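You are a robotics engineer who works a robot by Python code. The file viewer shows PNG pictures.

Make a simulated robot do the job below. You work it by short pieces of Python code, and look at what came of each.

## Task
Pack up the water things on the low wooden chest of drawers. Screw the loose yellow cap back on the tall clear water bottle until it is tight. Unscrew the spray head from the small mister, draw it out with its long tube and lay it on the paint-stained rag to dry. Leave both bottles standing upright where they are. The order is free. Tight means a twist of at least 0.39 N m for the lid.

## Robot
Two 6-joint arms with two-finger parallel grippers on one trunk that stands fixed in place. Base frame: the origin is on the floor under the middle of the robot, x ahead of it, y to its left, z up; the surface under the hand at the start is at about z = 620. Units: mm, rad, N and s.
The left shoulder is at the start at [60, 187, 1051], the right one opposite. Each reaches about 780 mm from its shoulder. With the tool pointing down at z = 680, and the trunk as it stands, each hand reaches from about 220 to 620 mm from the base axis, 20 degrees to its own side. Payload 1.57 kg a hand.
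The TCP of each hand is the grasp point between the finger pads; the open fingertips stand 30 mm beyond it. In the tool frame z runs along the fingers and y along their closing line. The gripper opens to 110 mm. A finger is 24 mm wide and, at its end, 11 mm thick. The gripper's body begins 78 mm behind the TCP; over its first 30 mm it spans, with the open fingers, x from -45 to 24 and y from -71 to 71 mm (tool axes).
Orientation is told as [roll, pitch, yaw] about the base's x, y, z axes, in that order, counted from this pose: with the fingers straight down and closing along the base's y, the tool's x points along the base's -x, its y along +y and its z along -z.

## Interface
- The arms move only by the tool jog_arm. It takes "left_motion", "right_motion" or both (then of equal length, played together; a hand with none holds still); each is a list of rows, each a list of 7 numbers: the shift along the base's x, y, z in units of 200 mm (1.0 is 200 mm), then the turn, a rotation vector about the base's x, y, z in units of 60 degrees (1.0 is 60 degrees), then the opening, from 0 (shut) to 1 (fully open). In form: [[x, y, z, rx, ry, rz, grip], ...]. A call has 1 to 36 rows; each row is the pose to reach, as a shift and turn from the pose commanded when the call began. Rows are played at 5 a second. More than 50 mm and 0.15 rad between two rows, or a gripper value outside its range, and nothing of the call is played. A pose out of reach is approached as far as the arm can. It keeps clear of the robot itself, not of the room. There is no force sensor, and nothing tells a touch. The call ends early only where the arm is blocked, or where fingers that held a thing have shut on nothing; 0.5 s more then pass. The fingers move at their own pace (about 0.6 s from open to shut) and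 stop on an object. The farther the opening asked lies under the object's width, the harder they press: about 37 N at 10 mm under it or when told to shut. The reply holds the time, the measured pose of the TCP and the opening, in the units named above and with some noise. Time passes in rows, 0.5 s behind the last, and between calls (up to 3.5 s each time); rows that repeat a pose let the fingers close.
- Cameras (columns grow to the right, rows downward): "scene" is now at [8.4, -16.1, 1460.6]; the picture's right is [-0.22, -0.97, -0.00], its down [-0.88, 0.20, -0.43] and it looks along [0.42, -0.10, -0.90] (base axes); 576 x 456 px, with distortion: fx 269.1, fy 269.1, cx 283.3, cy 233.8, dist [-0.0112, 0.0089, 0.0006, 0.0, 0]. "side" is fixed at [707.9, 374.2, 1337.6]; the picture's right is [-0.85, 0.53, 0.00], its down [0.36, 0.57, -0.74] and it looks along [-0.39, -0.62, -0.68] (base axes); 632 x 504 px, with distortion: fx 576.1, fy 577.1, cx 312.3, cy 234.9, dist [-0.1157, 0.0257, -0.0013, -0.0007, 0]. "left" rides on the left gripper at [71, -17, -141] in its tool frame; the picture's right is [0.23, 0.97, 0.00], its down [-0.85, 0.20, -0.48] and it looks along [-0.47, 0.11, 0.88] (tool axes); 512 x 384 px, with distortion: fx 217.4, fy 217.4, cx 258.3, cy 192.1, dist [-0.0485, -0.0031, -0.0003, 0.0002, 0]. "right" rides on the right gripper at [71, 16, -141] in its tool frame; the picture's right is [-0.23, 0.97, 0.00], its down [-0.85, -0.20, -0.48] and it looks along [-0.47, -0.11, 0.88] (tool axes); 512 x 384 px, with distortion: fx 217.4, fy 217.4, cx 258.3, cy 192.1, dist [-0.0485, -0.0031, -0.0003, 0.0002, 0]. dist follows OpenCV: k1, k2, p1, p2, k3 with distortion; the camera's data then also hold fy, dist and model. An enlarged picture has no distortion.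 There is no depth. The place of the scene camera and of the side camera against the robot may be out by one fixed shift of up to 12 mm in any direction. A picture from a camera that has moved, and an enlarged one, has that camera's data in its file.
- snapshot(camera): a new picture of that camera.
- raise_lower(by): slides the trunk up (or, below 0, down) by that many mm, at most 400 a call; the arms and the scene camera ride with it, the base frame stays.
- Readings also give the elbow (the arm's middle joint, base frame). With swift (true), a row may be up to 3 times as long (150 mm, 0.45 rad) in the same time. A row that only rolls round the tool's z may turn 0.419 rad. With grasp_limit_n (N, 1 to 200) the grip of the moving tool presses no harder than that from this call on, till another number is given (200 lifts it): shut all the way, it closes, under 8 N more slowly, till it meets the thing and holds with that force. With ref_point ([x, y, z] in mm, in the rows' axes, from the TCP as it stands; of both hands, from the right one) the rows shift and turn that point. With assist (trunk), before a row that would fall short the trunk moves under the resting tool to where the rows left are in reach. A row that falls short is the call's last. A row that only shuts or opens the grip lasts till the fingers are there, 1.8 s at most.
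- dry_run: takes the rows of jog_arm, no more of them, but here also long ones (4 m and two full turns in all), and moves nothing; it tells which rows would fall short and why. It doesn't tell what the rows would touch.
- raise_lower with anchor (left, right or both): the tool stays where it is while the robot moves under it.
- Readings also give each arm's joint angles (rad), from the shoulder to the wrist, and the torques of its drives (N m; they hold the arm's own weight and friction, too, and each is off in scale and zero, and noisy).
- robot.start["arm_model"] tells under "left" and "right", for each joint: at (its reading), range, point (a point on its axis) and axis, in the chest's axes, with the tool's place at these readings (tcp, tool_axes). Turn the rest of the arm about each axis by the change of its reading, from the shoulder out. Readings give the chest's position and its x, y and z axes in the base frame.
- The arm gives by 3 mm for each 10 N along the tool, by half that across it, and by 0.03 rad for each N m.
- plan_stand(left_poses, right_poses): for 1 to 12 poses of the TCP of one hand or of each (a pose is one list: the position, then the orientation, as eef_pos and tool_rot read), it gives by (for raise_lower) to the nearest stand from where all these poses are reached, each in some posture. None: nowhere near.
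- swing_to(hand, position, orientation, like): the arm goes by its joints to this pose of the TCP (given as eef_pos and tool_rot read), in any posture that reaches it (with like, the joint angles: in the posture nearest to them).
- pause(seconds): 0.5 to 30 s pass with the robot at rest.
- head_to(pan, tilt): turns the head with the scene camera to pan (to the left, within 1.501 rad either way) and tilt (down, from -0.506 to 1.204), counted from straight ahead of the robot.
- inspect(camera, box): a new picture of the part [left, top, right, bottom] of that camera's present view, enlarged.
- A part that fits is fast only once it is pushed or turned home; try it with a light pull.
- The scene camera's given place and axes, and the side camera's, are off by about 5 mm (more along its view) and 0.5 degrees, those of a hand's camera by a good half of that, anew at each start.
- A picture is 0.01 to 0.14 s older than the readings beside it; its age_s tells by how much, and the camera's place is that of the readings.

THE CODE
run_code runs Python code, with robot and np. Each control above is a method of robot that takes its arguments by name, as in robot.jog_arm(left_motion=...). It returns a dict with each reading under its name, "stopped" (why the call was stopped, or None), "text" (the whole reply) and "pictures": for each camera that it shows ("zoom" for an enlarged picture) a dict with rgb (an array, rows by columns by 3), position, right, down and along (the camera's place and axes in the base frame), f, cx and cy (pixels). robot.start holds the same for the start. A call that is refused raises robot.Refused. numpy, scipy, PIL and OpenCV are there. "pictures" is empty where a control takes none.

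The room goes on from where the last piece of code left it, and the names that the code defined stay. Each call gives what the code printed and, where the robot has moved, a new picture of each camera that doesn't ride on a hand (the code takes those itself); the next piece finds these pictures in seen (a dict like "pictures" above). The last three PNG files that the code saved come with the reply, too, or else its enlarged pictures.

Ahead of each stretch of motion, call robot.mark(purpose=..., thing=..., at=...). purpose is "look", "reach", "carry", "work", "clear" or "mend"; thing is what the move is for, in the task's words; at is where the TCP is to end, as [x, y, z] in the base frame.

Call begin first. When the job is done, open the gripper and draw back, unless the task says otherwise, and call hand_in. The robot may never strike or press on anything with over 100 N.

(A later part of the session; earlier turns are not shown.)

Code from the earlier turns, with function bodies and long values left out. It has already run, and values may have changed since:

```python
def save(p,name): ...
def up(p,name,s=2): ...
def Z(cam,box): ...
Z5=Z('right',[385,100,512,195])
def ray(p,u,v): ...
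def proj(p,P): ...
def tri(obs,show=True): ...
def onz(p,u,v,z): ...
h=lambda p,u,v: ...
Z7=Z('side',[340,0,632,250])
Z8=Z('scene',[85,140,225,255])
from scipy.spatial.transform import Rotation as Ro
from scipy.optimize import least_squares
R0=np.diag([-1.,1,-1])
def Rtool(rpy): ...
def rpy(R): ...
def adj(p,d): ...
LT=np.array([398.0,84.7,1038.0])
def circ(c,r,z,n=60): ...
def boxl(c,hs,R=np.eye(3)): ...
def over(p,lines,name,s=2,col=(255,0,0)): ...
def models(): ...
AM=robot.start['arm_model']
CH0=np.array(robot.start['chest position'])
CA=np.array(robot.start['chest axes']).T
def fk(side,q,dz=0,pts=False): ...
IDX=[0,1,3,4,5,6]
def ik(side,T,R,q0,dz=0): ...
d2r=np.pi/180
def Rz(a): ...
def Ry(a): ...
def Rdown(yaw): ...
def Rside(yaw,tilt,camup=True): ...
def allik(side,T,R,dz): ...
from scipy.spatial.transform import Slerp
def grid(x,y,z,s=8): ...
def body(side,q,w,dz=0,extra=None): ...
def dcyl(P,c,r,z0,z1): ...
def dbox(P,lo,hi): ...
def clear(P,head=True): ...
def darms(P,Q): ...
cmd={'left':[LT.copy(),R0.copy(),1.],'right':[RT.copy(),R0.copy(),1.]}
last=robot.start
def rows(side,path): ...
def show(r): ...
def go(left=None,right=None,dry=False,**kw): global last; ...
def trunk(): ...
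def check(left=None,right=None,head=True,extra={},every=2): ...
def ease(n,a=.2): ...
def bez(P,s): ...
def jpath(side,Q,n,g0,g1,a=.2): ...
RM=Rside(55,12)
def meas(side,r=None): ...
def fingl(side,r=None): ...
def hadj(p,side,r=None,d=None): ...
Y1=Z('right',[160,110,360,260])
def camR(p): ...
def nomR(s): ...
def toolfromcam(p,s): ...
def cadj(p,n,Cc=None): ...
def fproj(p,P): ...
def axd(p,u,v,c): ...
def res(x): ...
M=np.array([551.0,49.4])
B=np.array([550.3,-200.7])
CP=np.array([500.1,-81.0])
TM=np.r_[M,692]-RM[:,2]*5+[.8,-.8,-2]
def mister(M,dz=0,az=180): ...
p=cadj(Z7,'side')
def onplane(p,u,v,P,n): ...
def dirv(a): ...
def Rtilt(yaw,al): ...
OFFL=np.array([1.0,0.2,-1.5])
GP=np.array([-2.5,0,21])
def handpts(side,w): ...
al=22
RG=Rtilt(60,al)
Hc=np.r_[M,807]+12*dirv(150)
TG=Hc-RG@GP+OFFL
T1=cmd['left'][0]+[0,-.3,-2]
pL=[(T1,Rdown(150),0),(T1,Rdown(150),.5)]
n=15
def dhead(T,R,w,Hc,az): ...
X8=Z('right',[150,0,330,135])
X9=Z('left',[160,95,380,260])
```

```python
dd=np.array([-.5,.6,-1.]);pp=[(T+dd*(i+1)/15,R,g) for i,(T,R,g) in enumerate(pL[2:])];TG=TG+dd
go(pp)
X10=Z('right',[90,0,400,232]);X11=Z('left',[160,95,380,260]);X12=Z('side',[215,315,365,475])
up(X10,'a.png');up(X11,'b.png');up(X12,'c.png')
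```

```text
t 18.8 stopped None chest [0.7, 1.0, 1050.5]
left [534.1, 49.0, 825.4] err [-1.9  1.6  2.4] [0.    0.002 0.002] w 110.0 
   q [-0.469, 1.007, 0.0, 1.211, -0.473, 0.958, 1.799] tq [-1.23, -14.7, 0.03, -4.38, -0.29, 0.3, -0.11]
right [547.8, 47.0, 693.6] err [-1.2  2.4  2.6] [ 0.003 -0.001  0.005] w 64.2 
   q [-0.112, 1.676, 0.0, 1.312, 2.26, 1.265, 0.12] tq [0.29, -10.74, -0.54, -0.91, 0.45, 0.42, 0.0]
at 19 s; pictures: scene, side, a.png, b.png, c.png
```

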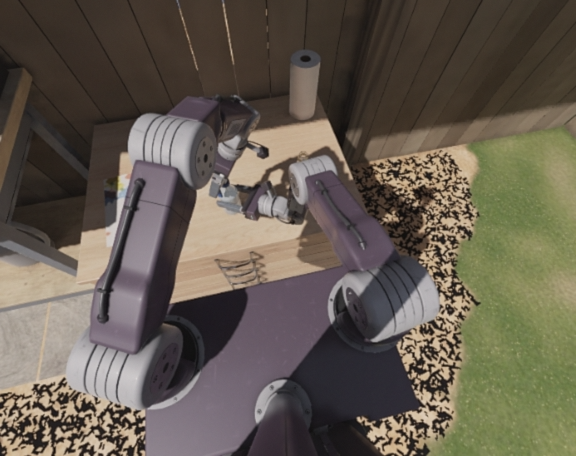

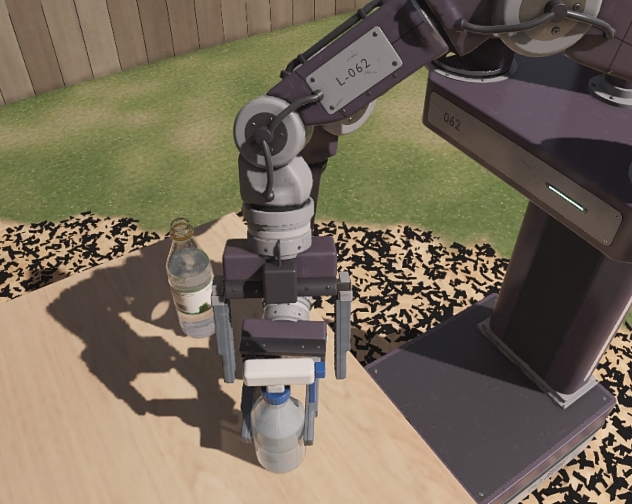

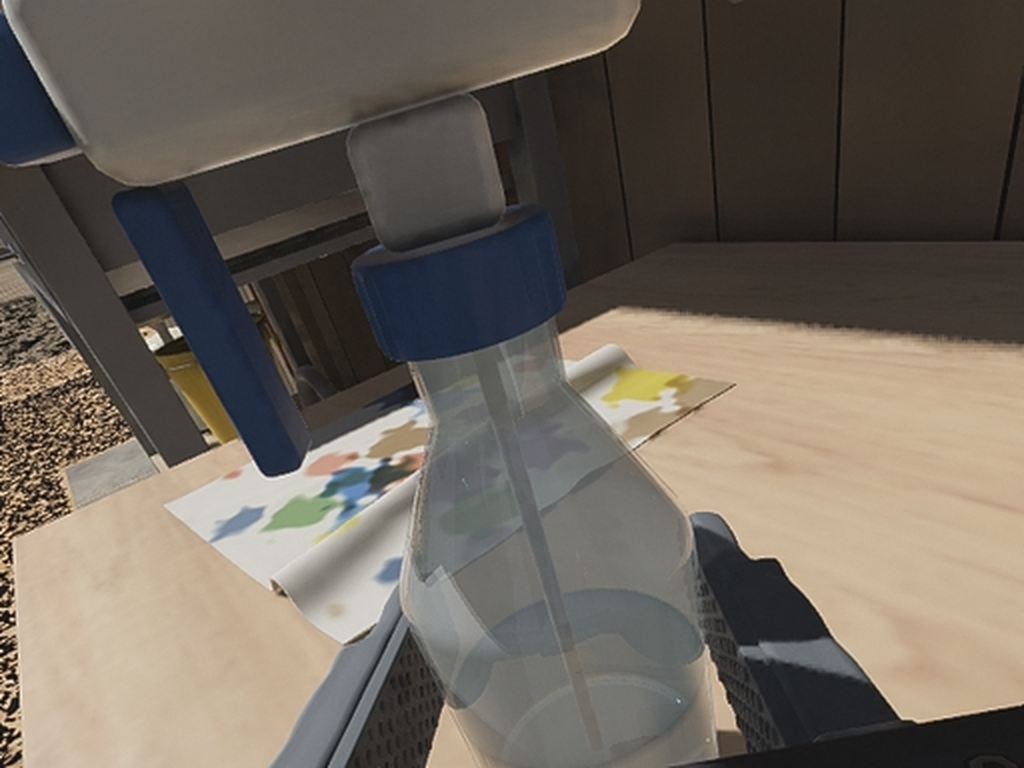

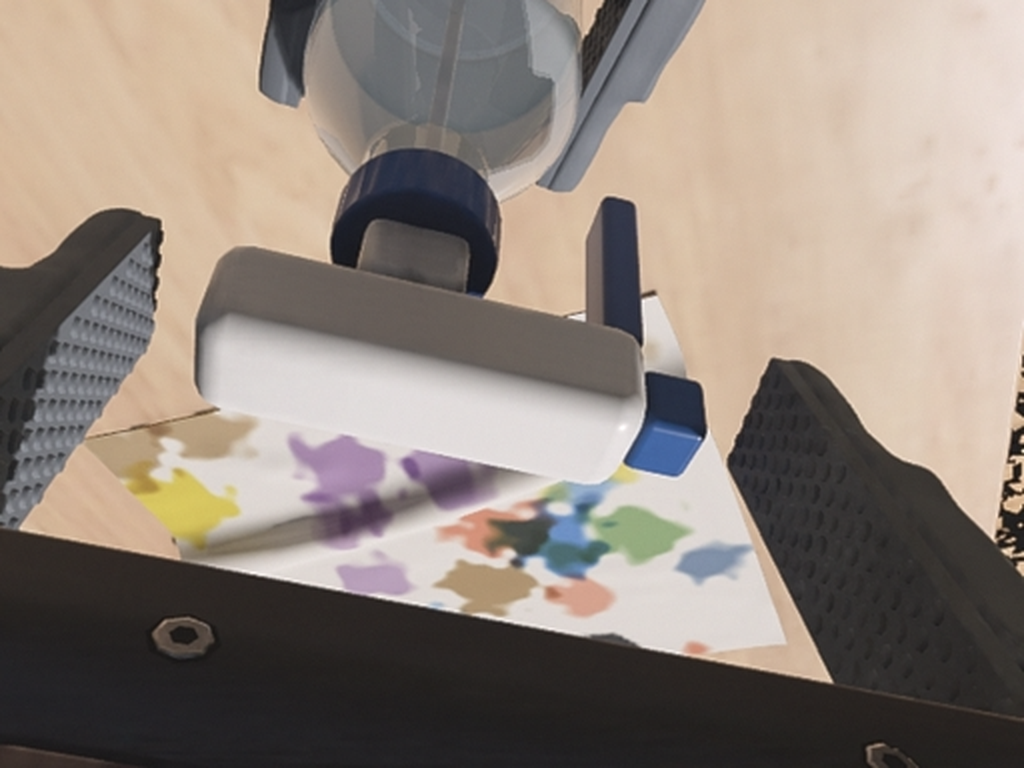

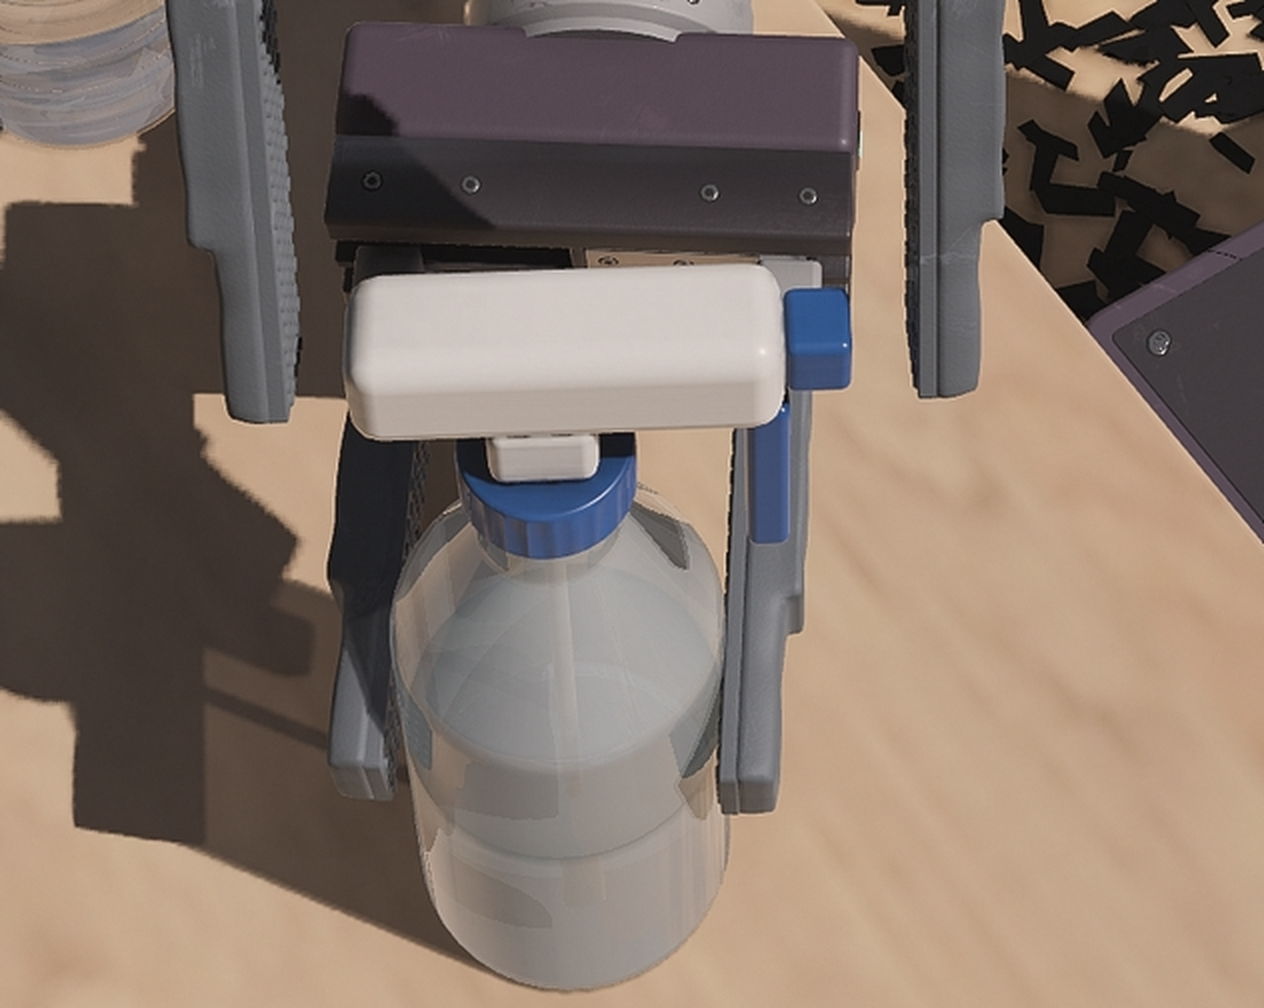

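```python
TG=TG-.7*dirv(150)+[0,0,-1.2]
robot.mark(purpose='work',thing='spray head with its long tube',at=[float(v) for v in TG+[0,0,165]])
go([(TG,RG,.88),(TG,RG,0),(TG+[0,0,3],RG,0),(TG+[0,0,8],RG,0)],grasp_limit_n=20)
X10=Z('right',[90,0,400,232]);X11=Z('left',[160,95,380,260]);X12=Z('side',[215,315,365,475])
up(X10,'a.png');up(X11,'b.png');up(X12,'c.png')
```

```text
t 20.6 stopped None chest [0.7, 1.0, 1050.5]
left [534.5, 48.5, 831.2] err [-2.1  1.5  1.4] [-0.002 -0.001 -0.002] w 89.5 
   q [-0.471, 0.99, 0.0, 1.213, -0.469, 0.969, 1.794] tq [-1.82, -14.82, 0.18, -4.51, -0.34, 0.29, -0.1]
right [547.8, 46.9, 693.6] err [-1.2  2.3  2.6] [ 0.003 -0.001  0.005] w 64.2 
   q [-0.112, 1.676, 0.0, 1.314, 2.26, 1.265, 0.12] tq [-0.32, -11.36, -0.65, -1.15, 0.38, 0.36, 0.02]
at 21 s; pictures: scene, side, a.png, b.png, c.png
```

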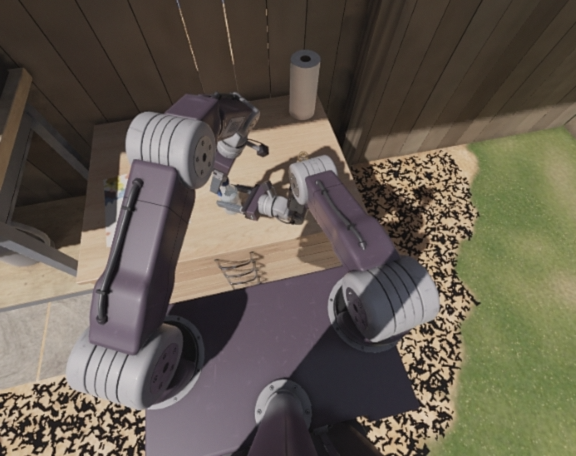

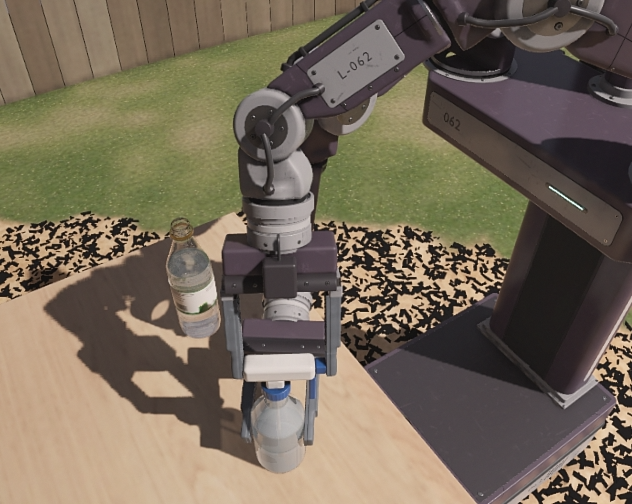

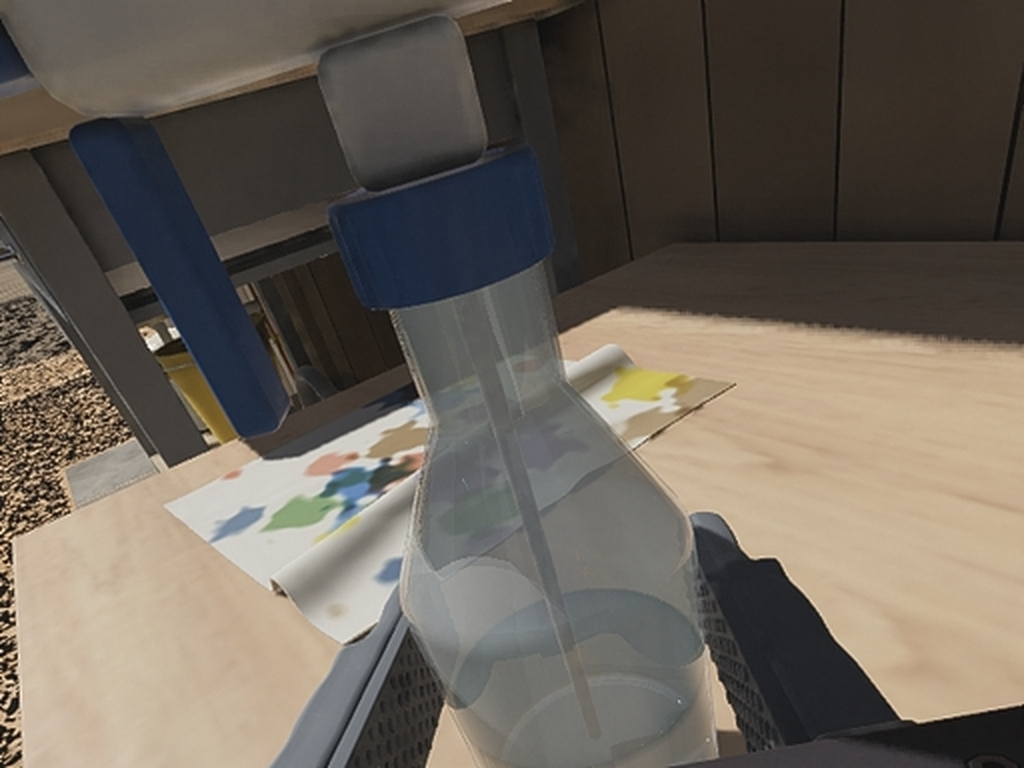

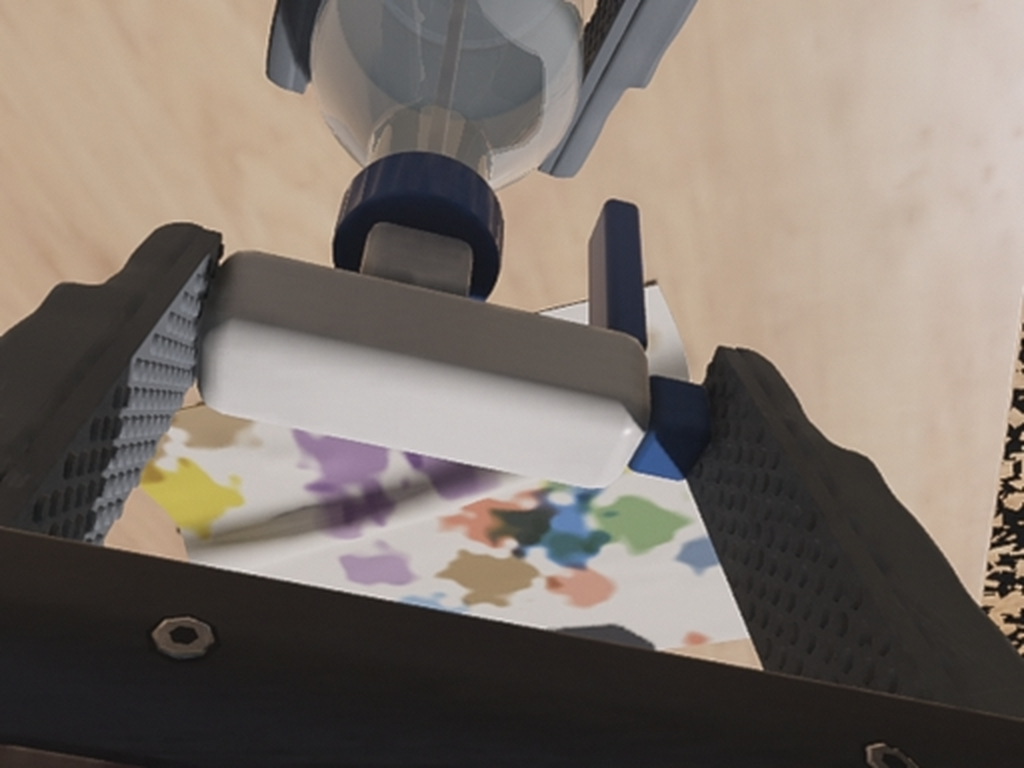

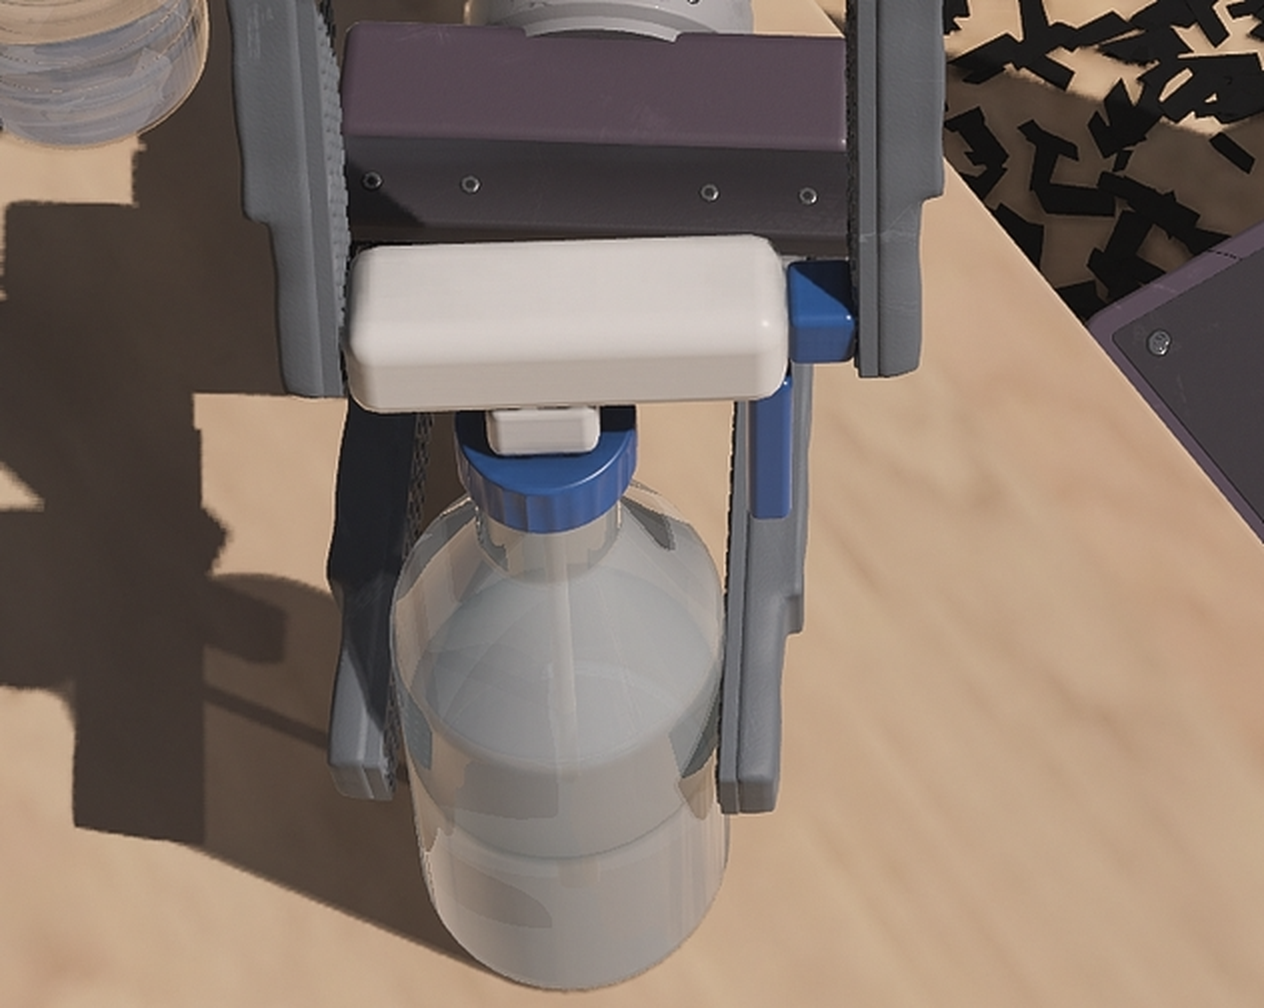

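```python
pL=[(TG+[0,0,8+160*s],RG,0) for s in ease(8,.3)]
print(ik('left',pL[-1][0],RG,last['left_joint angles']))
go(pL)
X10=Z('right',[90,0,400,232]);X11=Z('left',[120,0,440,240]);X12=Z('side',[140,170,440,420])
up(X10,'a.png');up(X11,'b.png');up(X12,'c.png')
```

```text
(array([-0.4715,  0.811 ,  0.    ,  0.9281, -0.3897,  1.3952,  1.5863]), np.float64(2.540361316350132e-13))
t 22.8 stopped None chest [0.7, 1.0, 1050.5]
left [534.8, 48.0, 991.0] err [-1.8  1.   1.2] [-0.003  0.001  0.001] w 89.5 
   q [-0.471, 0.794, 0.0, 0.948, -0.389, 1.393, 1.588] tq [-1.82, -13.97, 0.03, -4.63, -0.54, 0.04, -0.02]
right [547.9, 46.8, 693.6] err [-1.1  2.2  2.6] [ 0.002 -0.     0.001] w 64.2 
   q [-0.112, 1.676, 0.0, 1.314, 2.26, 1.265, 0.12] tq [-0.43, -10.99, -0.46, -1.45, 0.41, 0.43, 0.05]
at 23 s; pictures: scene, side, a.png, b.png, c.png
```

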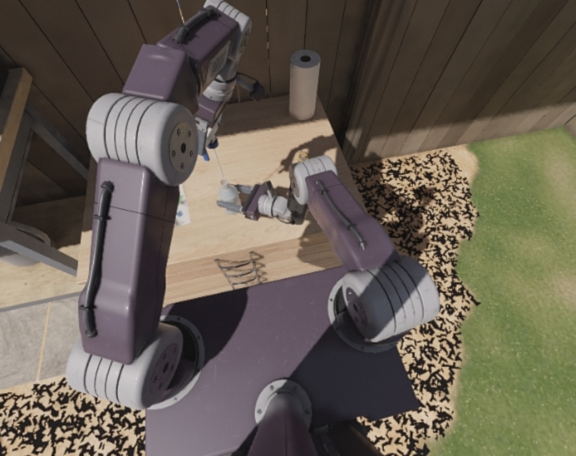

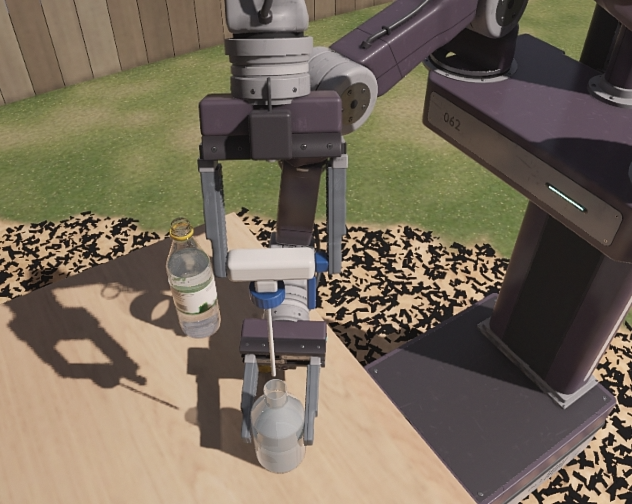

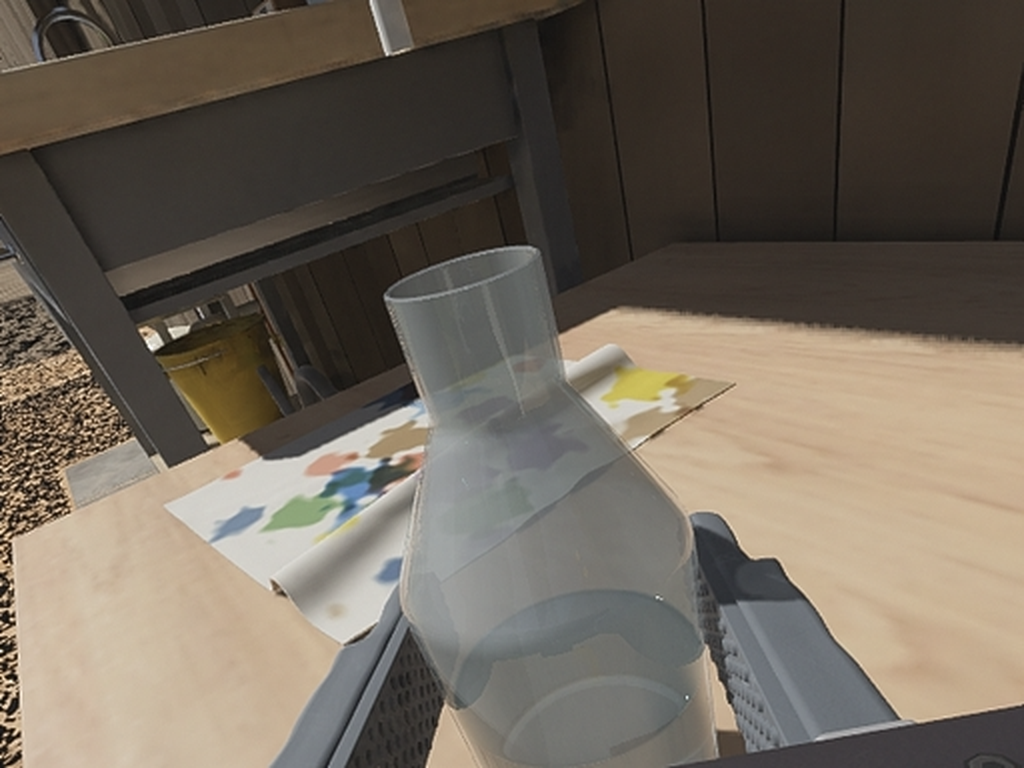

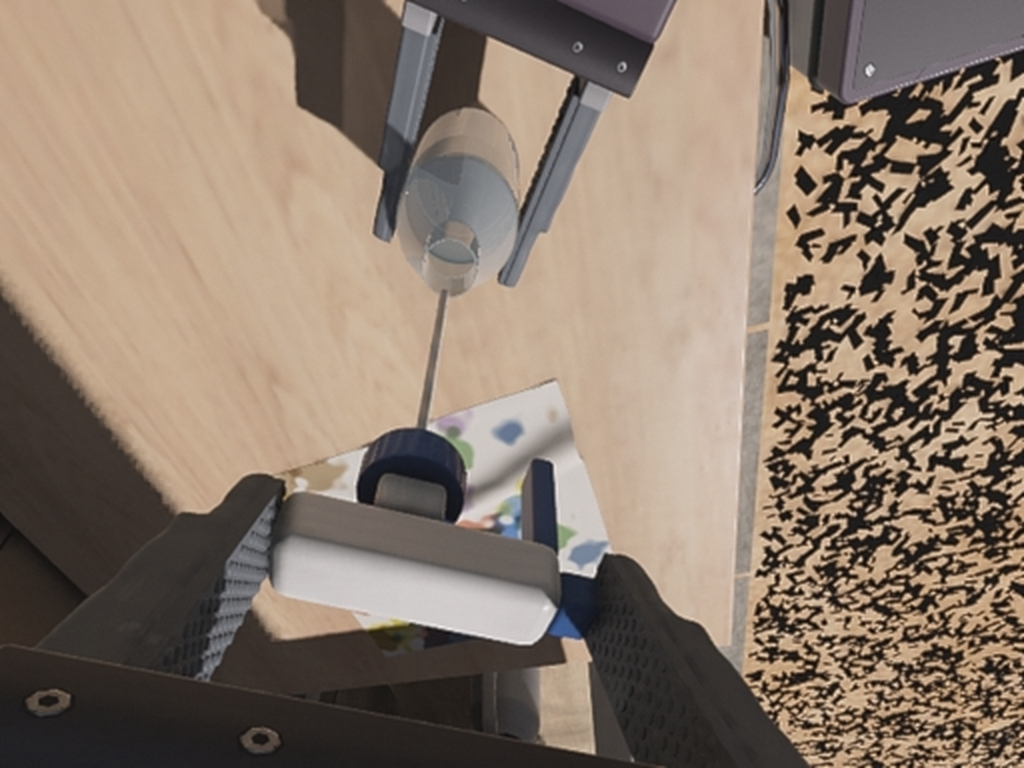

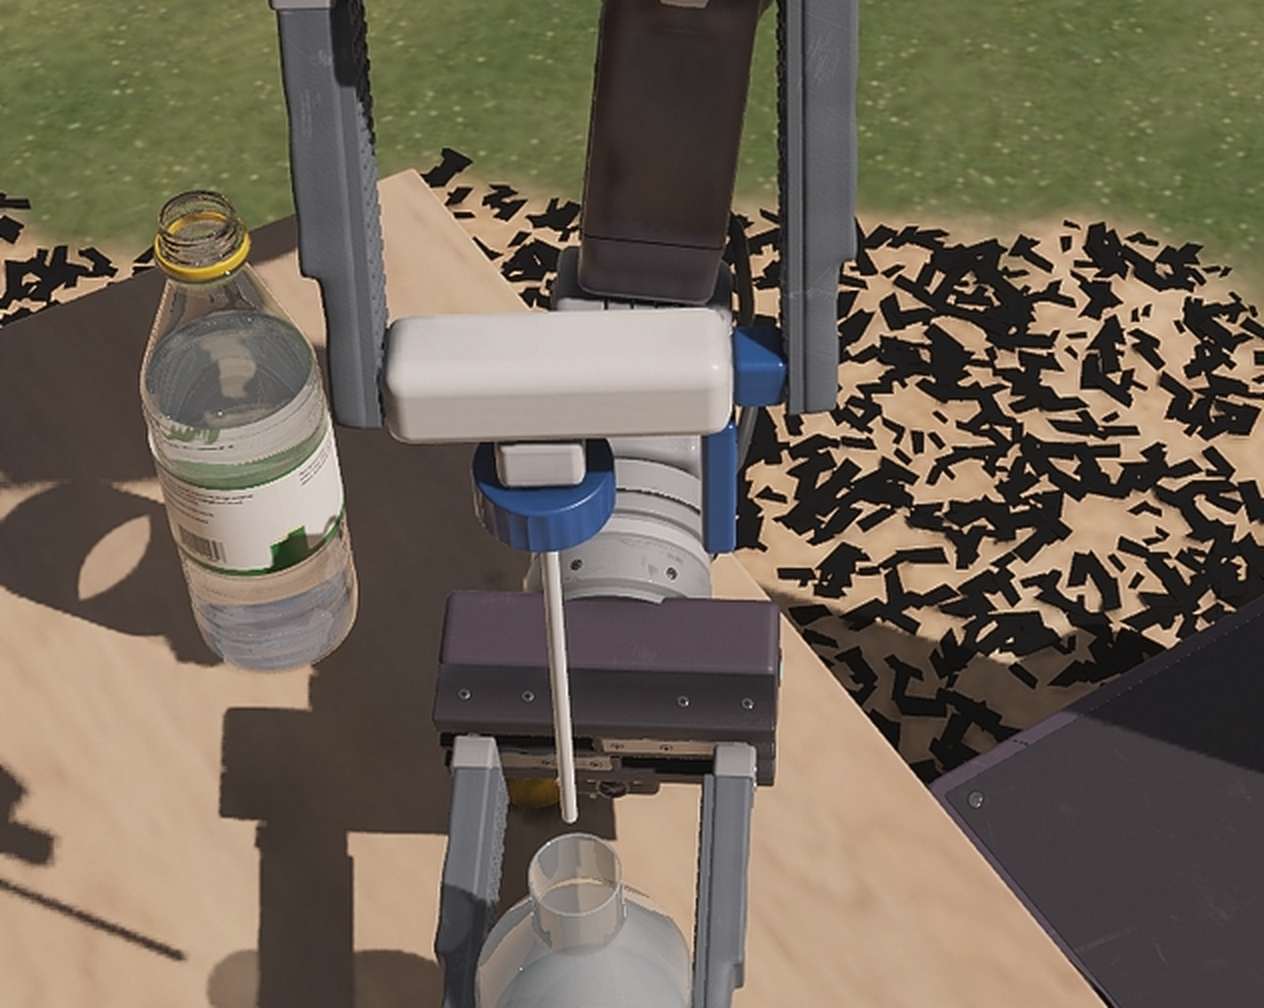

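```python
tip=tri([h(cadj(X10,'right'),401,53),h(cadj(X11,'left'),444,291),h(cadj(X12,'side'),570,819)])
Tm,Rm=meas('left');print('tip in tool',Rm.T@(tip-Tm))
HL=mister(M,3.6+168,150)[2:]+[np.array([tip,np.r_[M,760+171.6]])]
HT=[(l-Tm)@Rm for l in HL]
HP=np.vstack([l if len(l)>2 else np.linspace(l[0],l[1],12) for l in HT])
RL=Rside(-5,21);Hl=np.array([565,395,623+16.]);TLay=Hl-RL@GP
print('lowest head',(HP@RL.T+TLay)[:,2].min(),'lowest hand',(handpts('left',110)@RL.T+TLay)[:,2].min(),'tip',RL@Rm.T@(tip-Tm)+TLay)
over(cadj(Z8,'scene'),[l@RL.T+TLay for l in HT],'a.png');over(cadj(X11,'left'),HL,'b.png')
qL0=np.array(last['left_joint angles']);TLpre=TLay+[0,0,30];qL1,e=ik('left',TLpre,RL,[.7,1.6,0,1.4,2.3,1,.1]);print(qL1,e)
n=30
def blend(side,Q,P,n,g0,g1,Rend,a=.2):
    out=[];S=ease(n,a);E0=Ro.from_matrix(cmd[side][1]@fk(side,Q[0])[1].T).as_rotvec()
    for s in S:
        R=Ro.from_rotvec(E0*(1-s)).as_matrix()@Ro.from_matrix(fk(side,bez(Q,s))[1]).as_matrix();out.append((bez(P,s),R,g0+(g1-g0)*s))
    out[-1]=(out[-1][0],Rend,g1);return out
A=cmd['left'][0]
pL=blend('left',[qL0,qL1],[A,A+[0,130,20],TLpre+[0,0,170],TLpre],n,0,0,RL)
RC=Rdown(178);TCpre=np.r_[CP,700]
qR0=np.array(last['right_joint angles']);Tb=TM-RM[:,2]*70;qRb,e=ik('right',Tb,RM,qR0);qR1,e=ik('right',TCpre,RC,[-.2,1.2,0,1.3,0,.6,-2.9]);print(qR1,e)
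pR=[(TM,RM,.8),(TM-RM[:,2]*3,RM,.9),(TM-RM[:,2]*15,RM,.9),(TM-RM[:,2]*35,RM,.9),(TM-RM[:,2]*55,RM,.9),(Tb,RM,.9)]
pR+=blend('right',[qRb,qR1],[Tb,Tb-RM[:,2]*70+[0,0,20],TCpre+[-30,0,50],TCpre],n-6,.9,.5,RC)
check(pL,pR,head=False,extra={'left':HP})
```

```text
[550.9  50.5 797.5] [[0.2, -0.1, -0.2], [-0.8, 0.6, 0.1], [0.6, -0.5, 0.2]]
tip in tool [ 62.4459 -12.7261 183.3877]
lowest head 623.5059932480182 lowest hand 626.905674402369 tip [740.3202 392.4362 641.4377]
[0.7215 1.5932 0.     1.4358 2.2973 1.128  0.09  ] 2.3797928149094857e-13
[-0.2366  1.1905  0.      1.3231 -0.      0.6278 -2.8703] 4.37009234655379e-13
0  l [537, 51, 990] [-0.45, 0.82, 0.89, -0.36, 1.42, 1.55] e0 [221, 21, 176, 205] r [549, 45, 691] [-0.1, 1.69, 1.29, 2.25, 1.25, 0.13] e0 [60, 10, 44, 36] arms 97
2  l [537, 66, 991] [-0.38, 0.87, 0.76, -0.26, 1.54, 1.44] e0 [224, 23, 177, 204] r [541, 33, 694] [-0.07, 1.67, 1.35, 2.23, 1.29, 0.1] e0 [55, 16, 47, 36] arms 94
4  l [537, 93, 990] [-0.24, 1.05, 0.4, -0.1, 1.8, 1.29] e0 [230, 40, 182, 207] r [518, 1, 702] [0.02, 1.62, 1.5, 2.16, 1.35, 0.01] e0 [44, 23, 55, 42] arms 92
6  l [538, 128, 983] [-0.08, 1.14, 0.25, 0.09, 1.92, 1.2] e10 [235, 60, 188, 212] r [508, -14, 707] [0.08, 1.6, 1.54, 2.07, 1.36, -0.04] e0 [39, 32, 60, 50] arms 98
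8  l [538, 165, 970] [0.08, 1.19, 0.25, 0.28, 1.95, 1.16] e18 [237, 71, 195, 218] r [502, -22, 712] [0.14, 1.57, 1.48, 1.86, 1.3, -0.15] e0 [19, 28, 60, 61] arms 113
10  l [539, 201, 953] [0.24, 1.26, 0.25, 0.46, 1.95, 1.14] e22 [238, 71, 205, 226] r [494, -35, 720] [0.19, 1.54, 1.35, 1.55, 1.27, -0.29] e0 [-1, 27, 52, 66] arms 113
12  l [540, 237, 931] [0.38, 1.35, 0.25, 0.64, 1.94, 1.13] e24 [243, 66, 214, 238] r [487, -47, 727] [0.2, 1.52, 1.18, 1.27, 1.28, -0.46] e0 [-4, 31, 48, 49] arms 96
14  l [542, 271, 905] [0.51, 1.44, 0.25, 0.79, 1.89, 1.13] e22 [259, 67, 219, 255] r [482, -56, 731] [0.18, 1.51, 1.02, 1.04, 1.33, -0.67] e0 [-16, 46, 49, 40] arms 123
16  l [543, 303, 876] [0.63, 1.55, 0.25, 0.94, 1.83, 1.13] e17 [289, 81, 218, 281] r [480, -64, 734] [0.13, 1.5, 0.88, 0.84, 1.38, -0.94] e0 [-36, 69, 55, 41] arms 180
18  l [544, 332, 844] [0.72, 1.66, 0.25, 1.06, 1.74, 1.12] e7 [334, 121, 196, 316] r [479, -70, 734] [0.08, 1.48, 0.81, 0.67, 1.39, -1.26] e0 [-27, 86, 58, 44] arms 250
20  l [545, 356, 809] [0.79, 1.6, 0.61, 1.19, 1.53, 0.91] e0 [388, 173, 165, 357] r [480, -75, 732] [0.01, 1.42, 0.83, 0.52, 1.34, -1.62] e0 [-5, 77, 62, 48] arms 250
22  l [545, 376, 772] [0.83, 1.55, 0.96, 1.4, 1.33, 0.67] e0 [450, 227, 130, 404] r [483, -78, 727] [-0.06, 1.35, 0.93, 0.38, 1.21, -2.0] e0 [-14, 68, 66, 53] arms 250
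24  l [546, 389, 734] [0.83, 1.54, 1.21, 1.71, 1.19, 0.42] e0 [509, 258, 91, 417] r [488, -80, 719] [-0.13, 1.27, 1.07, 0.25, 1.02, -2.36] e0 [-10, 62, 65, 52] arms 247
26  l [546, 395, 702] [0.79, 1.56, 1.36, 2.03, 1.14, 0.21] e0 [517, 266, 58, 421] r [495, -81, 709] [-0.19, 1.21, 1.22, 0.12, 0.8, -2.68] e0 [31, 62, 56, 45] arms 244
28  l [546, 397, 683] [0.74, 1.58, 1.43, 2.25, 1.13, 0.11] e0 [513, 266, 38, 412] r [499, -81, 702] [-0.23, 1.19, 1.31, 0.02, 0.66, -2.84] e0 [27, 53, 51, 39] arms 241
29  l [546, 397, 679] [0.72, 1.59, 1.44, 2.3, 1.13, 0.09] e0 [510, 264, 33, 408] r [500, -81, 700] [-0.24, 1.19, 1.32, -0.0, 0.63, -2.87] e0 [27, 51, 49, 38] arms 241
max step [np.float64(21.673922474217214), 0.2529843713431168]
at 23 s; pictures: a.png, b.png
```

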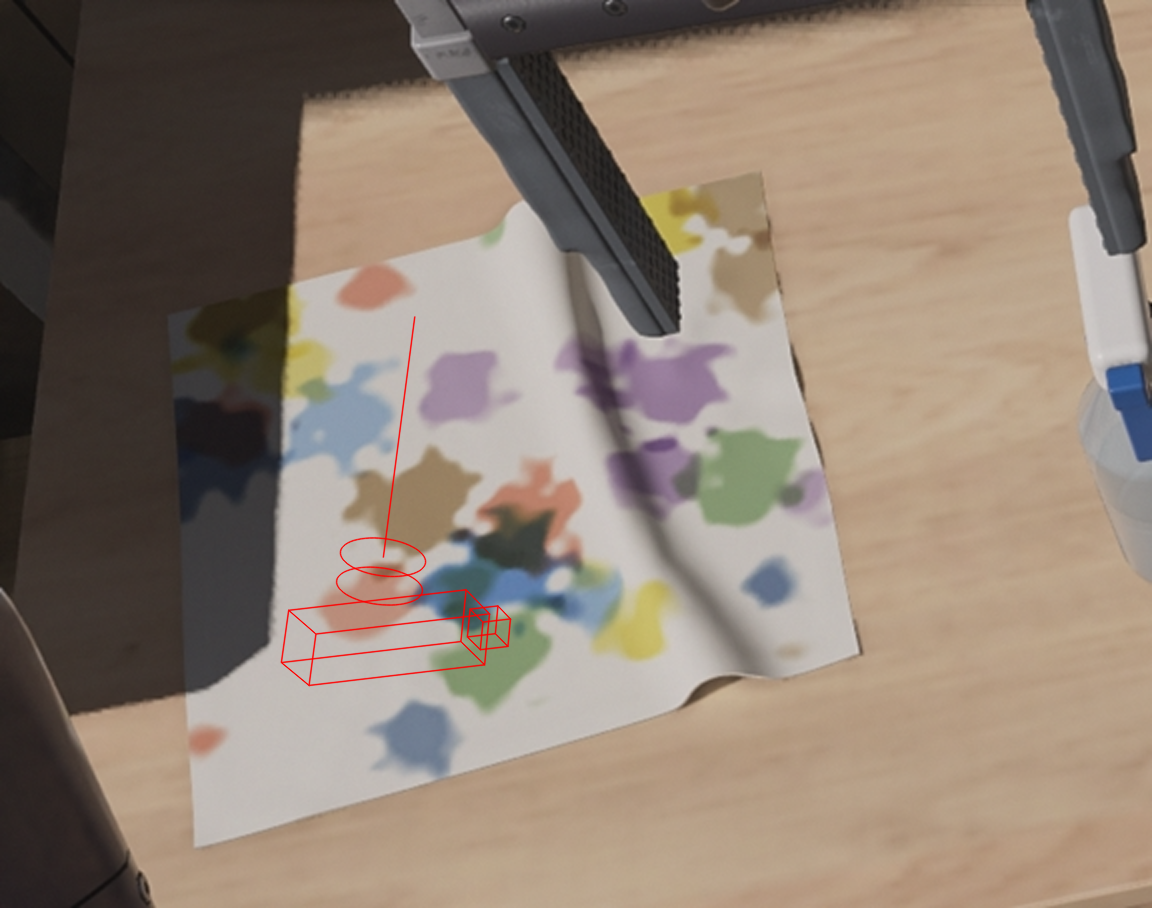

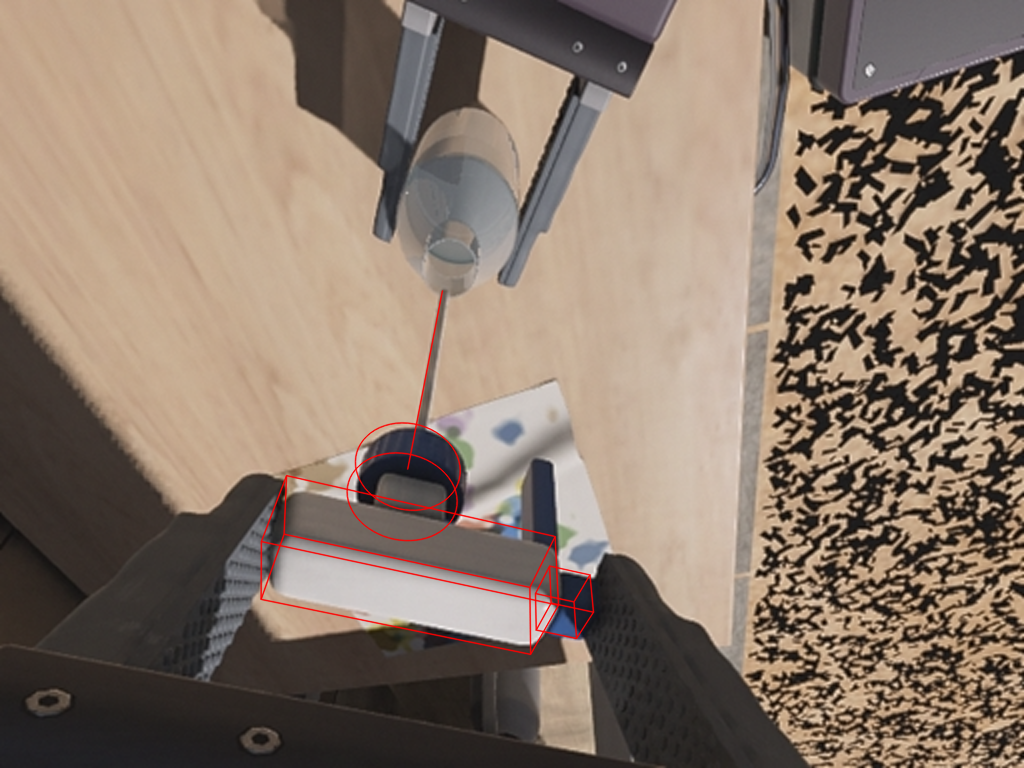

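```python
import time
from math import comb
def vfk(side,Q):
    m=AM[side];N=len(Q);R=np.tile(np.eye(3),(N,1,1));t=np.zeros((N,3));P=[]
    for i in range(7):
        p=np.array(m['point'][i]);a=np.array(m['axis'][i]);P.append(R@p+t)
        if i==2: continue
        Ri=Ro.from_rotvec(np.outer(Q[:,i]-m['at'][i],a/np.linalg.norm(a))).as_matrix()
        t=np.einsum('nij,nj->ni',R,p-Ri@p)+t;R=R@Ri
    ch=CH0+[0,0,trunk()]
    return (R@np.array(m['tcp'])+t)@CA.T+ch,CA@R@np.array(m['tool_axes']).T,np.stack(P,1)@CA.T+ch
def sparse(side,w):
    cy=-17 if side=='left' else 16
    P=[grid((-13,13),(s*w/2,s*(w/2+14)),(-90,30),24) for s in(-1,1)]
    return np.vstack(P+[grid((-28,28),(-66,66),(-140,-78),27),grid((-45,-25),(-16,16),(-120,-84),30),grid((50,105),(cy-20,cy+20),(-180,-130),25)])
def vclear(side,T,R,J,H):
    P=[np.einsum('nij,kj->nki',R,H)+T[:,None]];rad=[np.zeros(len(H))];u=np.linspace(0,1,4)[None,:,None]
    for a,b,r in((T-R[:,:,2]*160,J[:,5],46),(J[:,5],J[:,4],55),(J[:,4],J[:,3],62)):
        P.append(a[:,None]*(1-u)+b[:,None]*u);rad.append(np.full(4,r))
    P=np.concatenate(P,1);rad=np.concatenate(rad)
    def cy(c,r,z1):
        dr=np.linalg.norm(P[...,:2]-c,axis=2)-r;dz=P[...,2]-z1
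        return (np.hypot(np.maximum(dr,0),np.maximum(dz,0))+np.minimum(np.maximum(dr,dz),0)-rad).min(1)
    return np.stack([cy(B,31,775),cy(B,18,836),cy(M,33,735),cy(M,15,772),(P[...,2]-rad).min(1)-636,(P[...,0]-rad).min(1)-170],1)
def bmat(S,k): return np.stack([comb(k,i)*S**i*(1-S)**(k-i) for i in range(k+1)],1)
def optpath(side,q0,q1,w,extra=None,marg=32,k=4,init=None,wr=150):
    H=sparse(side,w);H=H if extra is None else np.vstack([H,extra])
    S=np.linspace(0,1,25);Bm=bmat(S,k);rg=np.array(AM[side]['range'])[IDX];lo=rg[:,0]+.08;hi=rg[:,1]-.08;lo[2]=.6;lo[4]=.5
    ce=vclear(side,*vfk(side,np.array([q0,q1])),H)
    need=np.minimum(marg,np.minimum(ce[0]+S[:,None]*80,ce[1]+(1-S[:,None])*80))
    def ctrl(x):
        Q=np.zeros((k+1,7));Q[0]=q0;Q[-1]=q1;Q[1:-1,IDX]=x.reshape(k-1,6);return Q
    def f(x):
        Q=Bm@ctrl(x);T,R,J=vfk(side,Q);dR=Ro.from_matrix(R[1:]@R[:-1].transpose(0,2,1)).as_rotvec()
        return np.r_[np.diff(T,axis=0).ravel(),wr*dR.ravel(),40*np.diff(Q,axis=0).ravel(),8*np.maximum(need-vclear(side,T,R,J,H),0).ravel(),500*np.maximum(lo-Q[:,IDX],0).ravel(),500*np.maximum(Q[:,IDX]-hi,0).ravel()]
    x0=(np.linspace(q0,q1,k+1)+(0 if init is None else init))[1:-1][:,IDX].ravel()
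    s=least_squares(f,x0,max_nfev=60);print('cost',s.cost);return ctrl(s.x)
def timed(side,Qc,T0,R0_,T1,R1,g0,g1,n=None,a=.12,vmax=36,wmax=.143):
    S=np.linspace(0,1,301);T,R,J=vfk(side,bmat(S,len(Qc)-1)@Qc);R=Ro.from_matrix(R).as_matrix()
    T=T+np.outer(1-S,T0-T[0])+np.outer(S,T1-T[-1])
    e0=Ro.from_matrix(R0_@R[0].T).as_rotvec();e1=Ro.from_matrix(R1@R[-1].T).as_rotvec()
    R=Ro.from_rotvec(np.outer(1-S,e0)+np.outer(S,e1)).as_matrix()@R
    dl=np.linalg.norm(np.diff(T,axis=0),axis=1);dr=Ro.from_matrix(R[1:]@R[:-1].transpose(0,2,1)).magnitude()
    c=np.r_[0,np.cumsum(np.maximum(dl/vmax,dr/wmax))];nm=int(np.ceil(c[-1]/(1-.73*a)));print(side,'len',dl.sum().round(),'rot',dr.sum().round(2),'min rows',nm)
    n=n or nm;s=np.clip(np.interp(ease(n,a),c/c[-1],S),0,1);Rs=Slerp(S,Ro.from_matrix(R))(s).as_matrix()
    return [(np.array([np.interp(u,S,T[:,i]) for i in range(3)]),r,g0+(g1-g0)*u) for u,r in zip(s,Rs)]
t0=time.time()
Hl=np.array([572,385,639.]);TLay=Hl-RL@GP;TLpre=TLay+[0,0,28];qL1,e=ik('left',TLpre,RL,qL1)
QL=optpath('left',qL0,qL1,90,HP[::6].tolist()+[HP[-12].tolist()],marg=40)
QR=optpath('right',qRb,qR1,90,init=np.array([0,-.2,0,.5,0,0,0]))
print(time.time()-t0)
pR=pR[:6]+timed('right',QR,Tb,RM,TCpre,RC,.9,.5)
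pL=timed('left',QL,*cmd['left'][:2],TLpre,RL,0,0,n=len(pR))
check(pL,pR,head=False,extra={'left':HP})
```

```text
cost 9083.164398199537
cost 13559.5809155844
1.8347418308258057
right len 190.0 rot 5.05 min rows 39
left len 477.0 rot 2.78 min rows 22
0  l [536, 48, 990] [-0.46, 0.81, 0.92, -0.37, 1.4, 1.58] e0 [219, 21, 176, 204] r [549, 45, 691] [-0.1, 1.69, 1.29, 2.25, 1.25, 0.13] e0 [60, 10, 44, 36] arms 96
2  l [531, 53, 989] [-0.43, 0.8, 0.92, -0.3, 1.41, 1.55] e0 [213, 20, 175, 197] r [541, 33, 694] [-0.07, 1.67, 1.35, 2.23, 1.29, 0.1] e0 [55, 16, 47, 36] arms 96
4  l [526, 60, 988] [-0.36, 0.79, 0.92, -0.19, 1.43, 1.5] e0 [202, 26, 176, 190] r [518, 1, 702] [0.02, 1.62, 1.5, 2.16, 1.35, 0.01] e0 [44, 23, 55, 42] arms 91
6  l [524, 68, 985] [-0.28, 0.78, 0.92, -0.06, 1.44, 1.45] e0 [191, 40, 178, 184] r [507, -14, 706] [0.07, 1.6, 1.56, 2.1, 1.37, -0.05] e0 [43, 34, 59, 50] arms 92
8  l [525, 79, 981] [-0.2, 0.79, 0.93, 0.07, 1.44, 1.39] e0 [180, 51, 181, 182] r [497, -22, 709] [0.12, 1.58, 1.58, 2.0, 1.35, -0.19] e0 [37, 34, 60, 61] arms 88
10  l [530, 92, 973] [-0.11, 0.81, 0.93, 0.19, 1.43, 1.34] e0 [171, 56, 184, 181] r [483, -30, 717] [0.17, 1.53, 1.59, 1.85, 1.31, -0.39] e0 [32, 33, 56, 75] arms 67
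12  l [536, 108, 962] [-0.02, 0.85, 0.94, 0.31, 1.41, 1.28] e0 [166, 55, 186, 183] r [472, -32, 725] [0.19, 1.48, 1.59, 1.71, 1.27, -0.58] e0 [31, 36, 54, 81] arms 44
14  l [544, 127, 947] [0.08, 0.89, 0.96, 0.42, 1.39, 1.22] e0 [166, 50, 185, 185] r [462, -33, 732] [0.2, 1.43, 1.58, 1.57, 1.23, -0.74] e0 [47, 38, 54, 79] arms 51
16  l [551, 148, 929] [0.17, 0.94, 0.98, 0.53, 1.36, 1.16] e0 [172, 42, 182, 189] r [453, -32, 738] [0.18, 1.38, 1.57, 1.44, 1.19, -0.88] e0 [45, 48, 56, 74] arms 69
18  l [557, 170, 909] [0.25, 0.99, 1.01, 0.64, 1.32, 1.1] e0 [184, 36, 178, 195] r [446, -31, 741] [0.16, 1.33, 1.55, 1.32, 1.14, -1.02] e0 [44, 62, 59, 70] arms 103
20  l [560, 192, 888] [0.33, 1.05, 1.04, 0.75, 1.29, 1.03] e0 [201, 37, 172, 205] r [441, -29, 743] [0.12, 1.28, 1.53, 1.2, 1.1, -1.15] e0 [35, 76, 62, 70] arms 143
22  l [563, 213, 865] [0.41, 1.11, 1.08, 0.86, 1.25, 0.95] e0 [223, 49, 166, 218] r [437, -28, 744] [0.08, 1.24, 1.5, 1.08, 1.06, -1.27] e0 [31, 90, 64, 73] arms 177
24  l [563, 232, 843] [0.47, 1.16, 1.12, 0.98, 1.22, 0.87] e0 [248, 70, 159, 235] r [435, -28, 744] [0.03, 1.21, 1.48, 0.96, 1.02, -1.39] e0 [34, 84, 66, 75] arms 199
26  l [563, 250, 822] [0.53, 1.22, 1.16, 1.1, 1.19, 0.78] e0 [276, 88, 152, 255] r [435, -27, 743] [-0.02, 1.17, 1.46, 0.85, 0.98, -1.51] e0 [44, 76, 69, 73] arms 220
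28  l [563, 267, 802] [0.58, 1.28, 1.21, 1.23, 1.17, 0.69] e0 [307, 112, 145, 279] r [436, -27, 741] [-0.08, 1.15, 1.44, 0.73, 0.94, -1.64] e0 [51, 67, 71, 72] arms 234
30  l [562, 283, 783] [0.62, 1.33, 1.26, 1.37, 1.14, 0.59] e0 [341, 140, 133, 307] r [439, -28, 739] [-0.13, 1.13, 1.42, 0.62, 0.9, -1.77] e0 [67, 59, 74, 74] arms 248
32  l [562, 298, 766] [0.66, 1.37, 1.3, 1.52, 1.13, 0.49] e0 [378, 170, 117, 337] r [444, -29, 736] [-0.17, 1.12, 1.4, 0.51, 0.86, -1.91] e0 [43, 51, 75, 76] arms 245
34  l [562, 315, 748] [0.68, 1.42, 1.35, 1.67, 1.12, 0.39] e0 [417, 185, 102, 351] r [450, -32, 731] [-0.21, 1.12, 1.39, 0.4, 0.82, -2.06] e0 [32, 47, 75, 78] arms 243
36  l [562, 332, 731] [0.7, 1.46, 1.39, 1.83, 1.11, 0.3] e0 [453, 202, 85, 363] r [458, -37, 725] [-0.24, 1.13, 1.37, 0.29, 0.78, -2.22] e0 [32, 47, 72, 74] arms 240
38  l [560, 350, 714] [0.7, 1.51, 1.41, 2.0, 1.12, 0.21] e0 [471, 220, 68, 379] r [468, -46, 718] [-0.26, 1.14, 1.36, 0.19, 0.74, -2.41] e0 [33, 47, 66, 60] arms 239
40  l [558, 368, 696] [0.7, 1.55, 1.43, 2.16, 1.12, 0.14] e0 [491, 240, 51, 395] r [481, -59, 710] [-0.26, 1.16, 1.35, 0.1, 0.69, -2.61] e0 [53, 45, 58, 45] arms 239
42  l [555, 381, 683] [0.69, 1.58, 1.44, 2.28, 1.13, 0.1] e0 [497, 250, 37, 397] r [493, -73, 703] [-0.25, 1.18, 1.33, 0.03, 0.65, -2.78] e0 [37, 47, 52, 39] arms 240
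44  l [553, 387, 677] [0.69, 1.6, 1.44, 2.33, 1.13, 0.08] e0 [500, 252, 31, 398] r [500, -81, 700] [-0.24, 1.19, 1.32, -0.0, 0.63, -2.87] e0 [27, 51, 49, 38] arms 241
max step [np.float64(19.999999999999996), 0.14187853830656286]
at 23 s; pictures: none, as the robot has not moved
```

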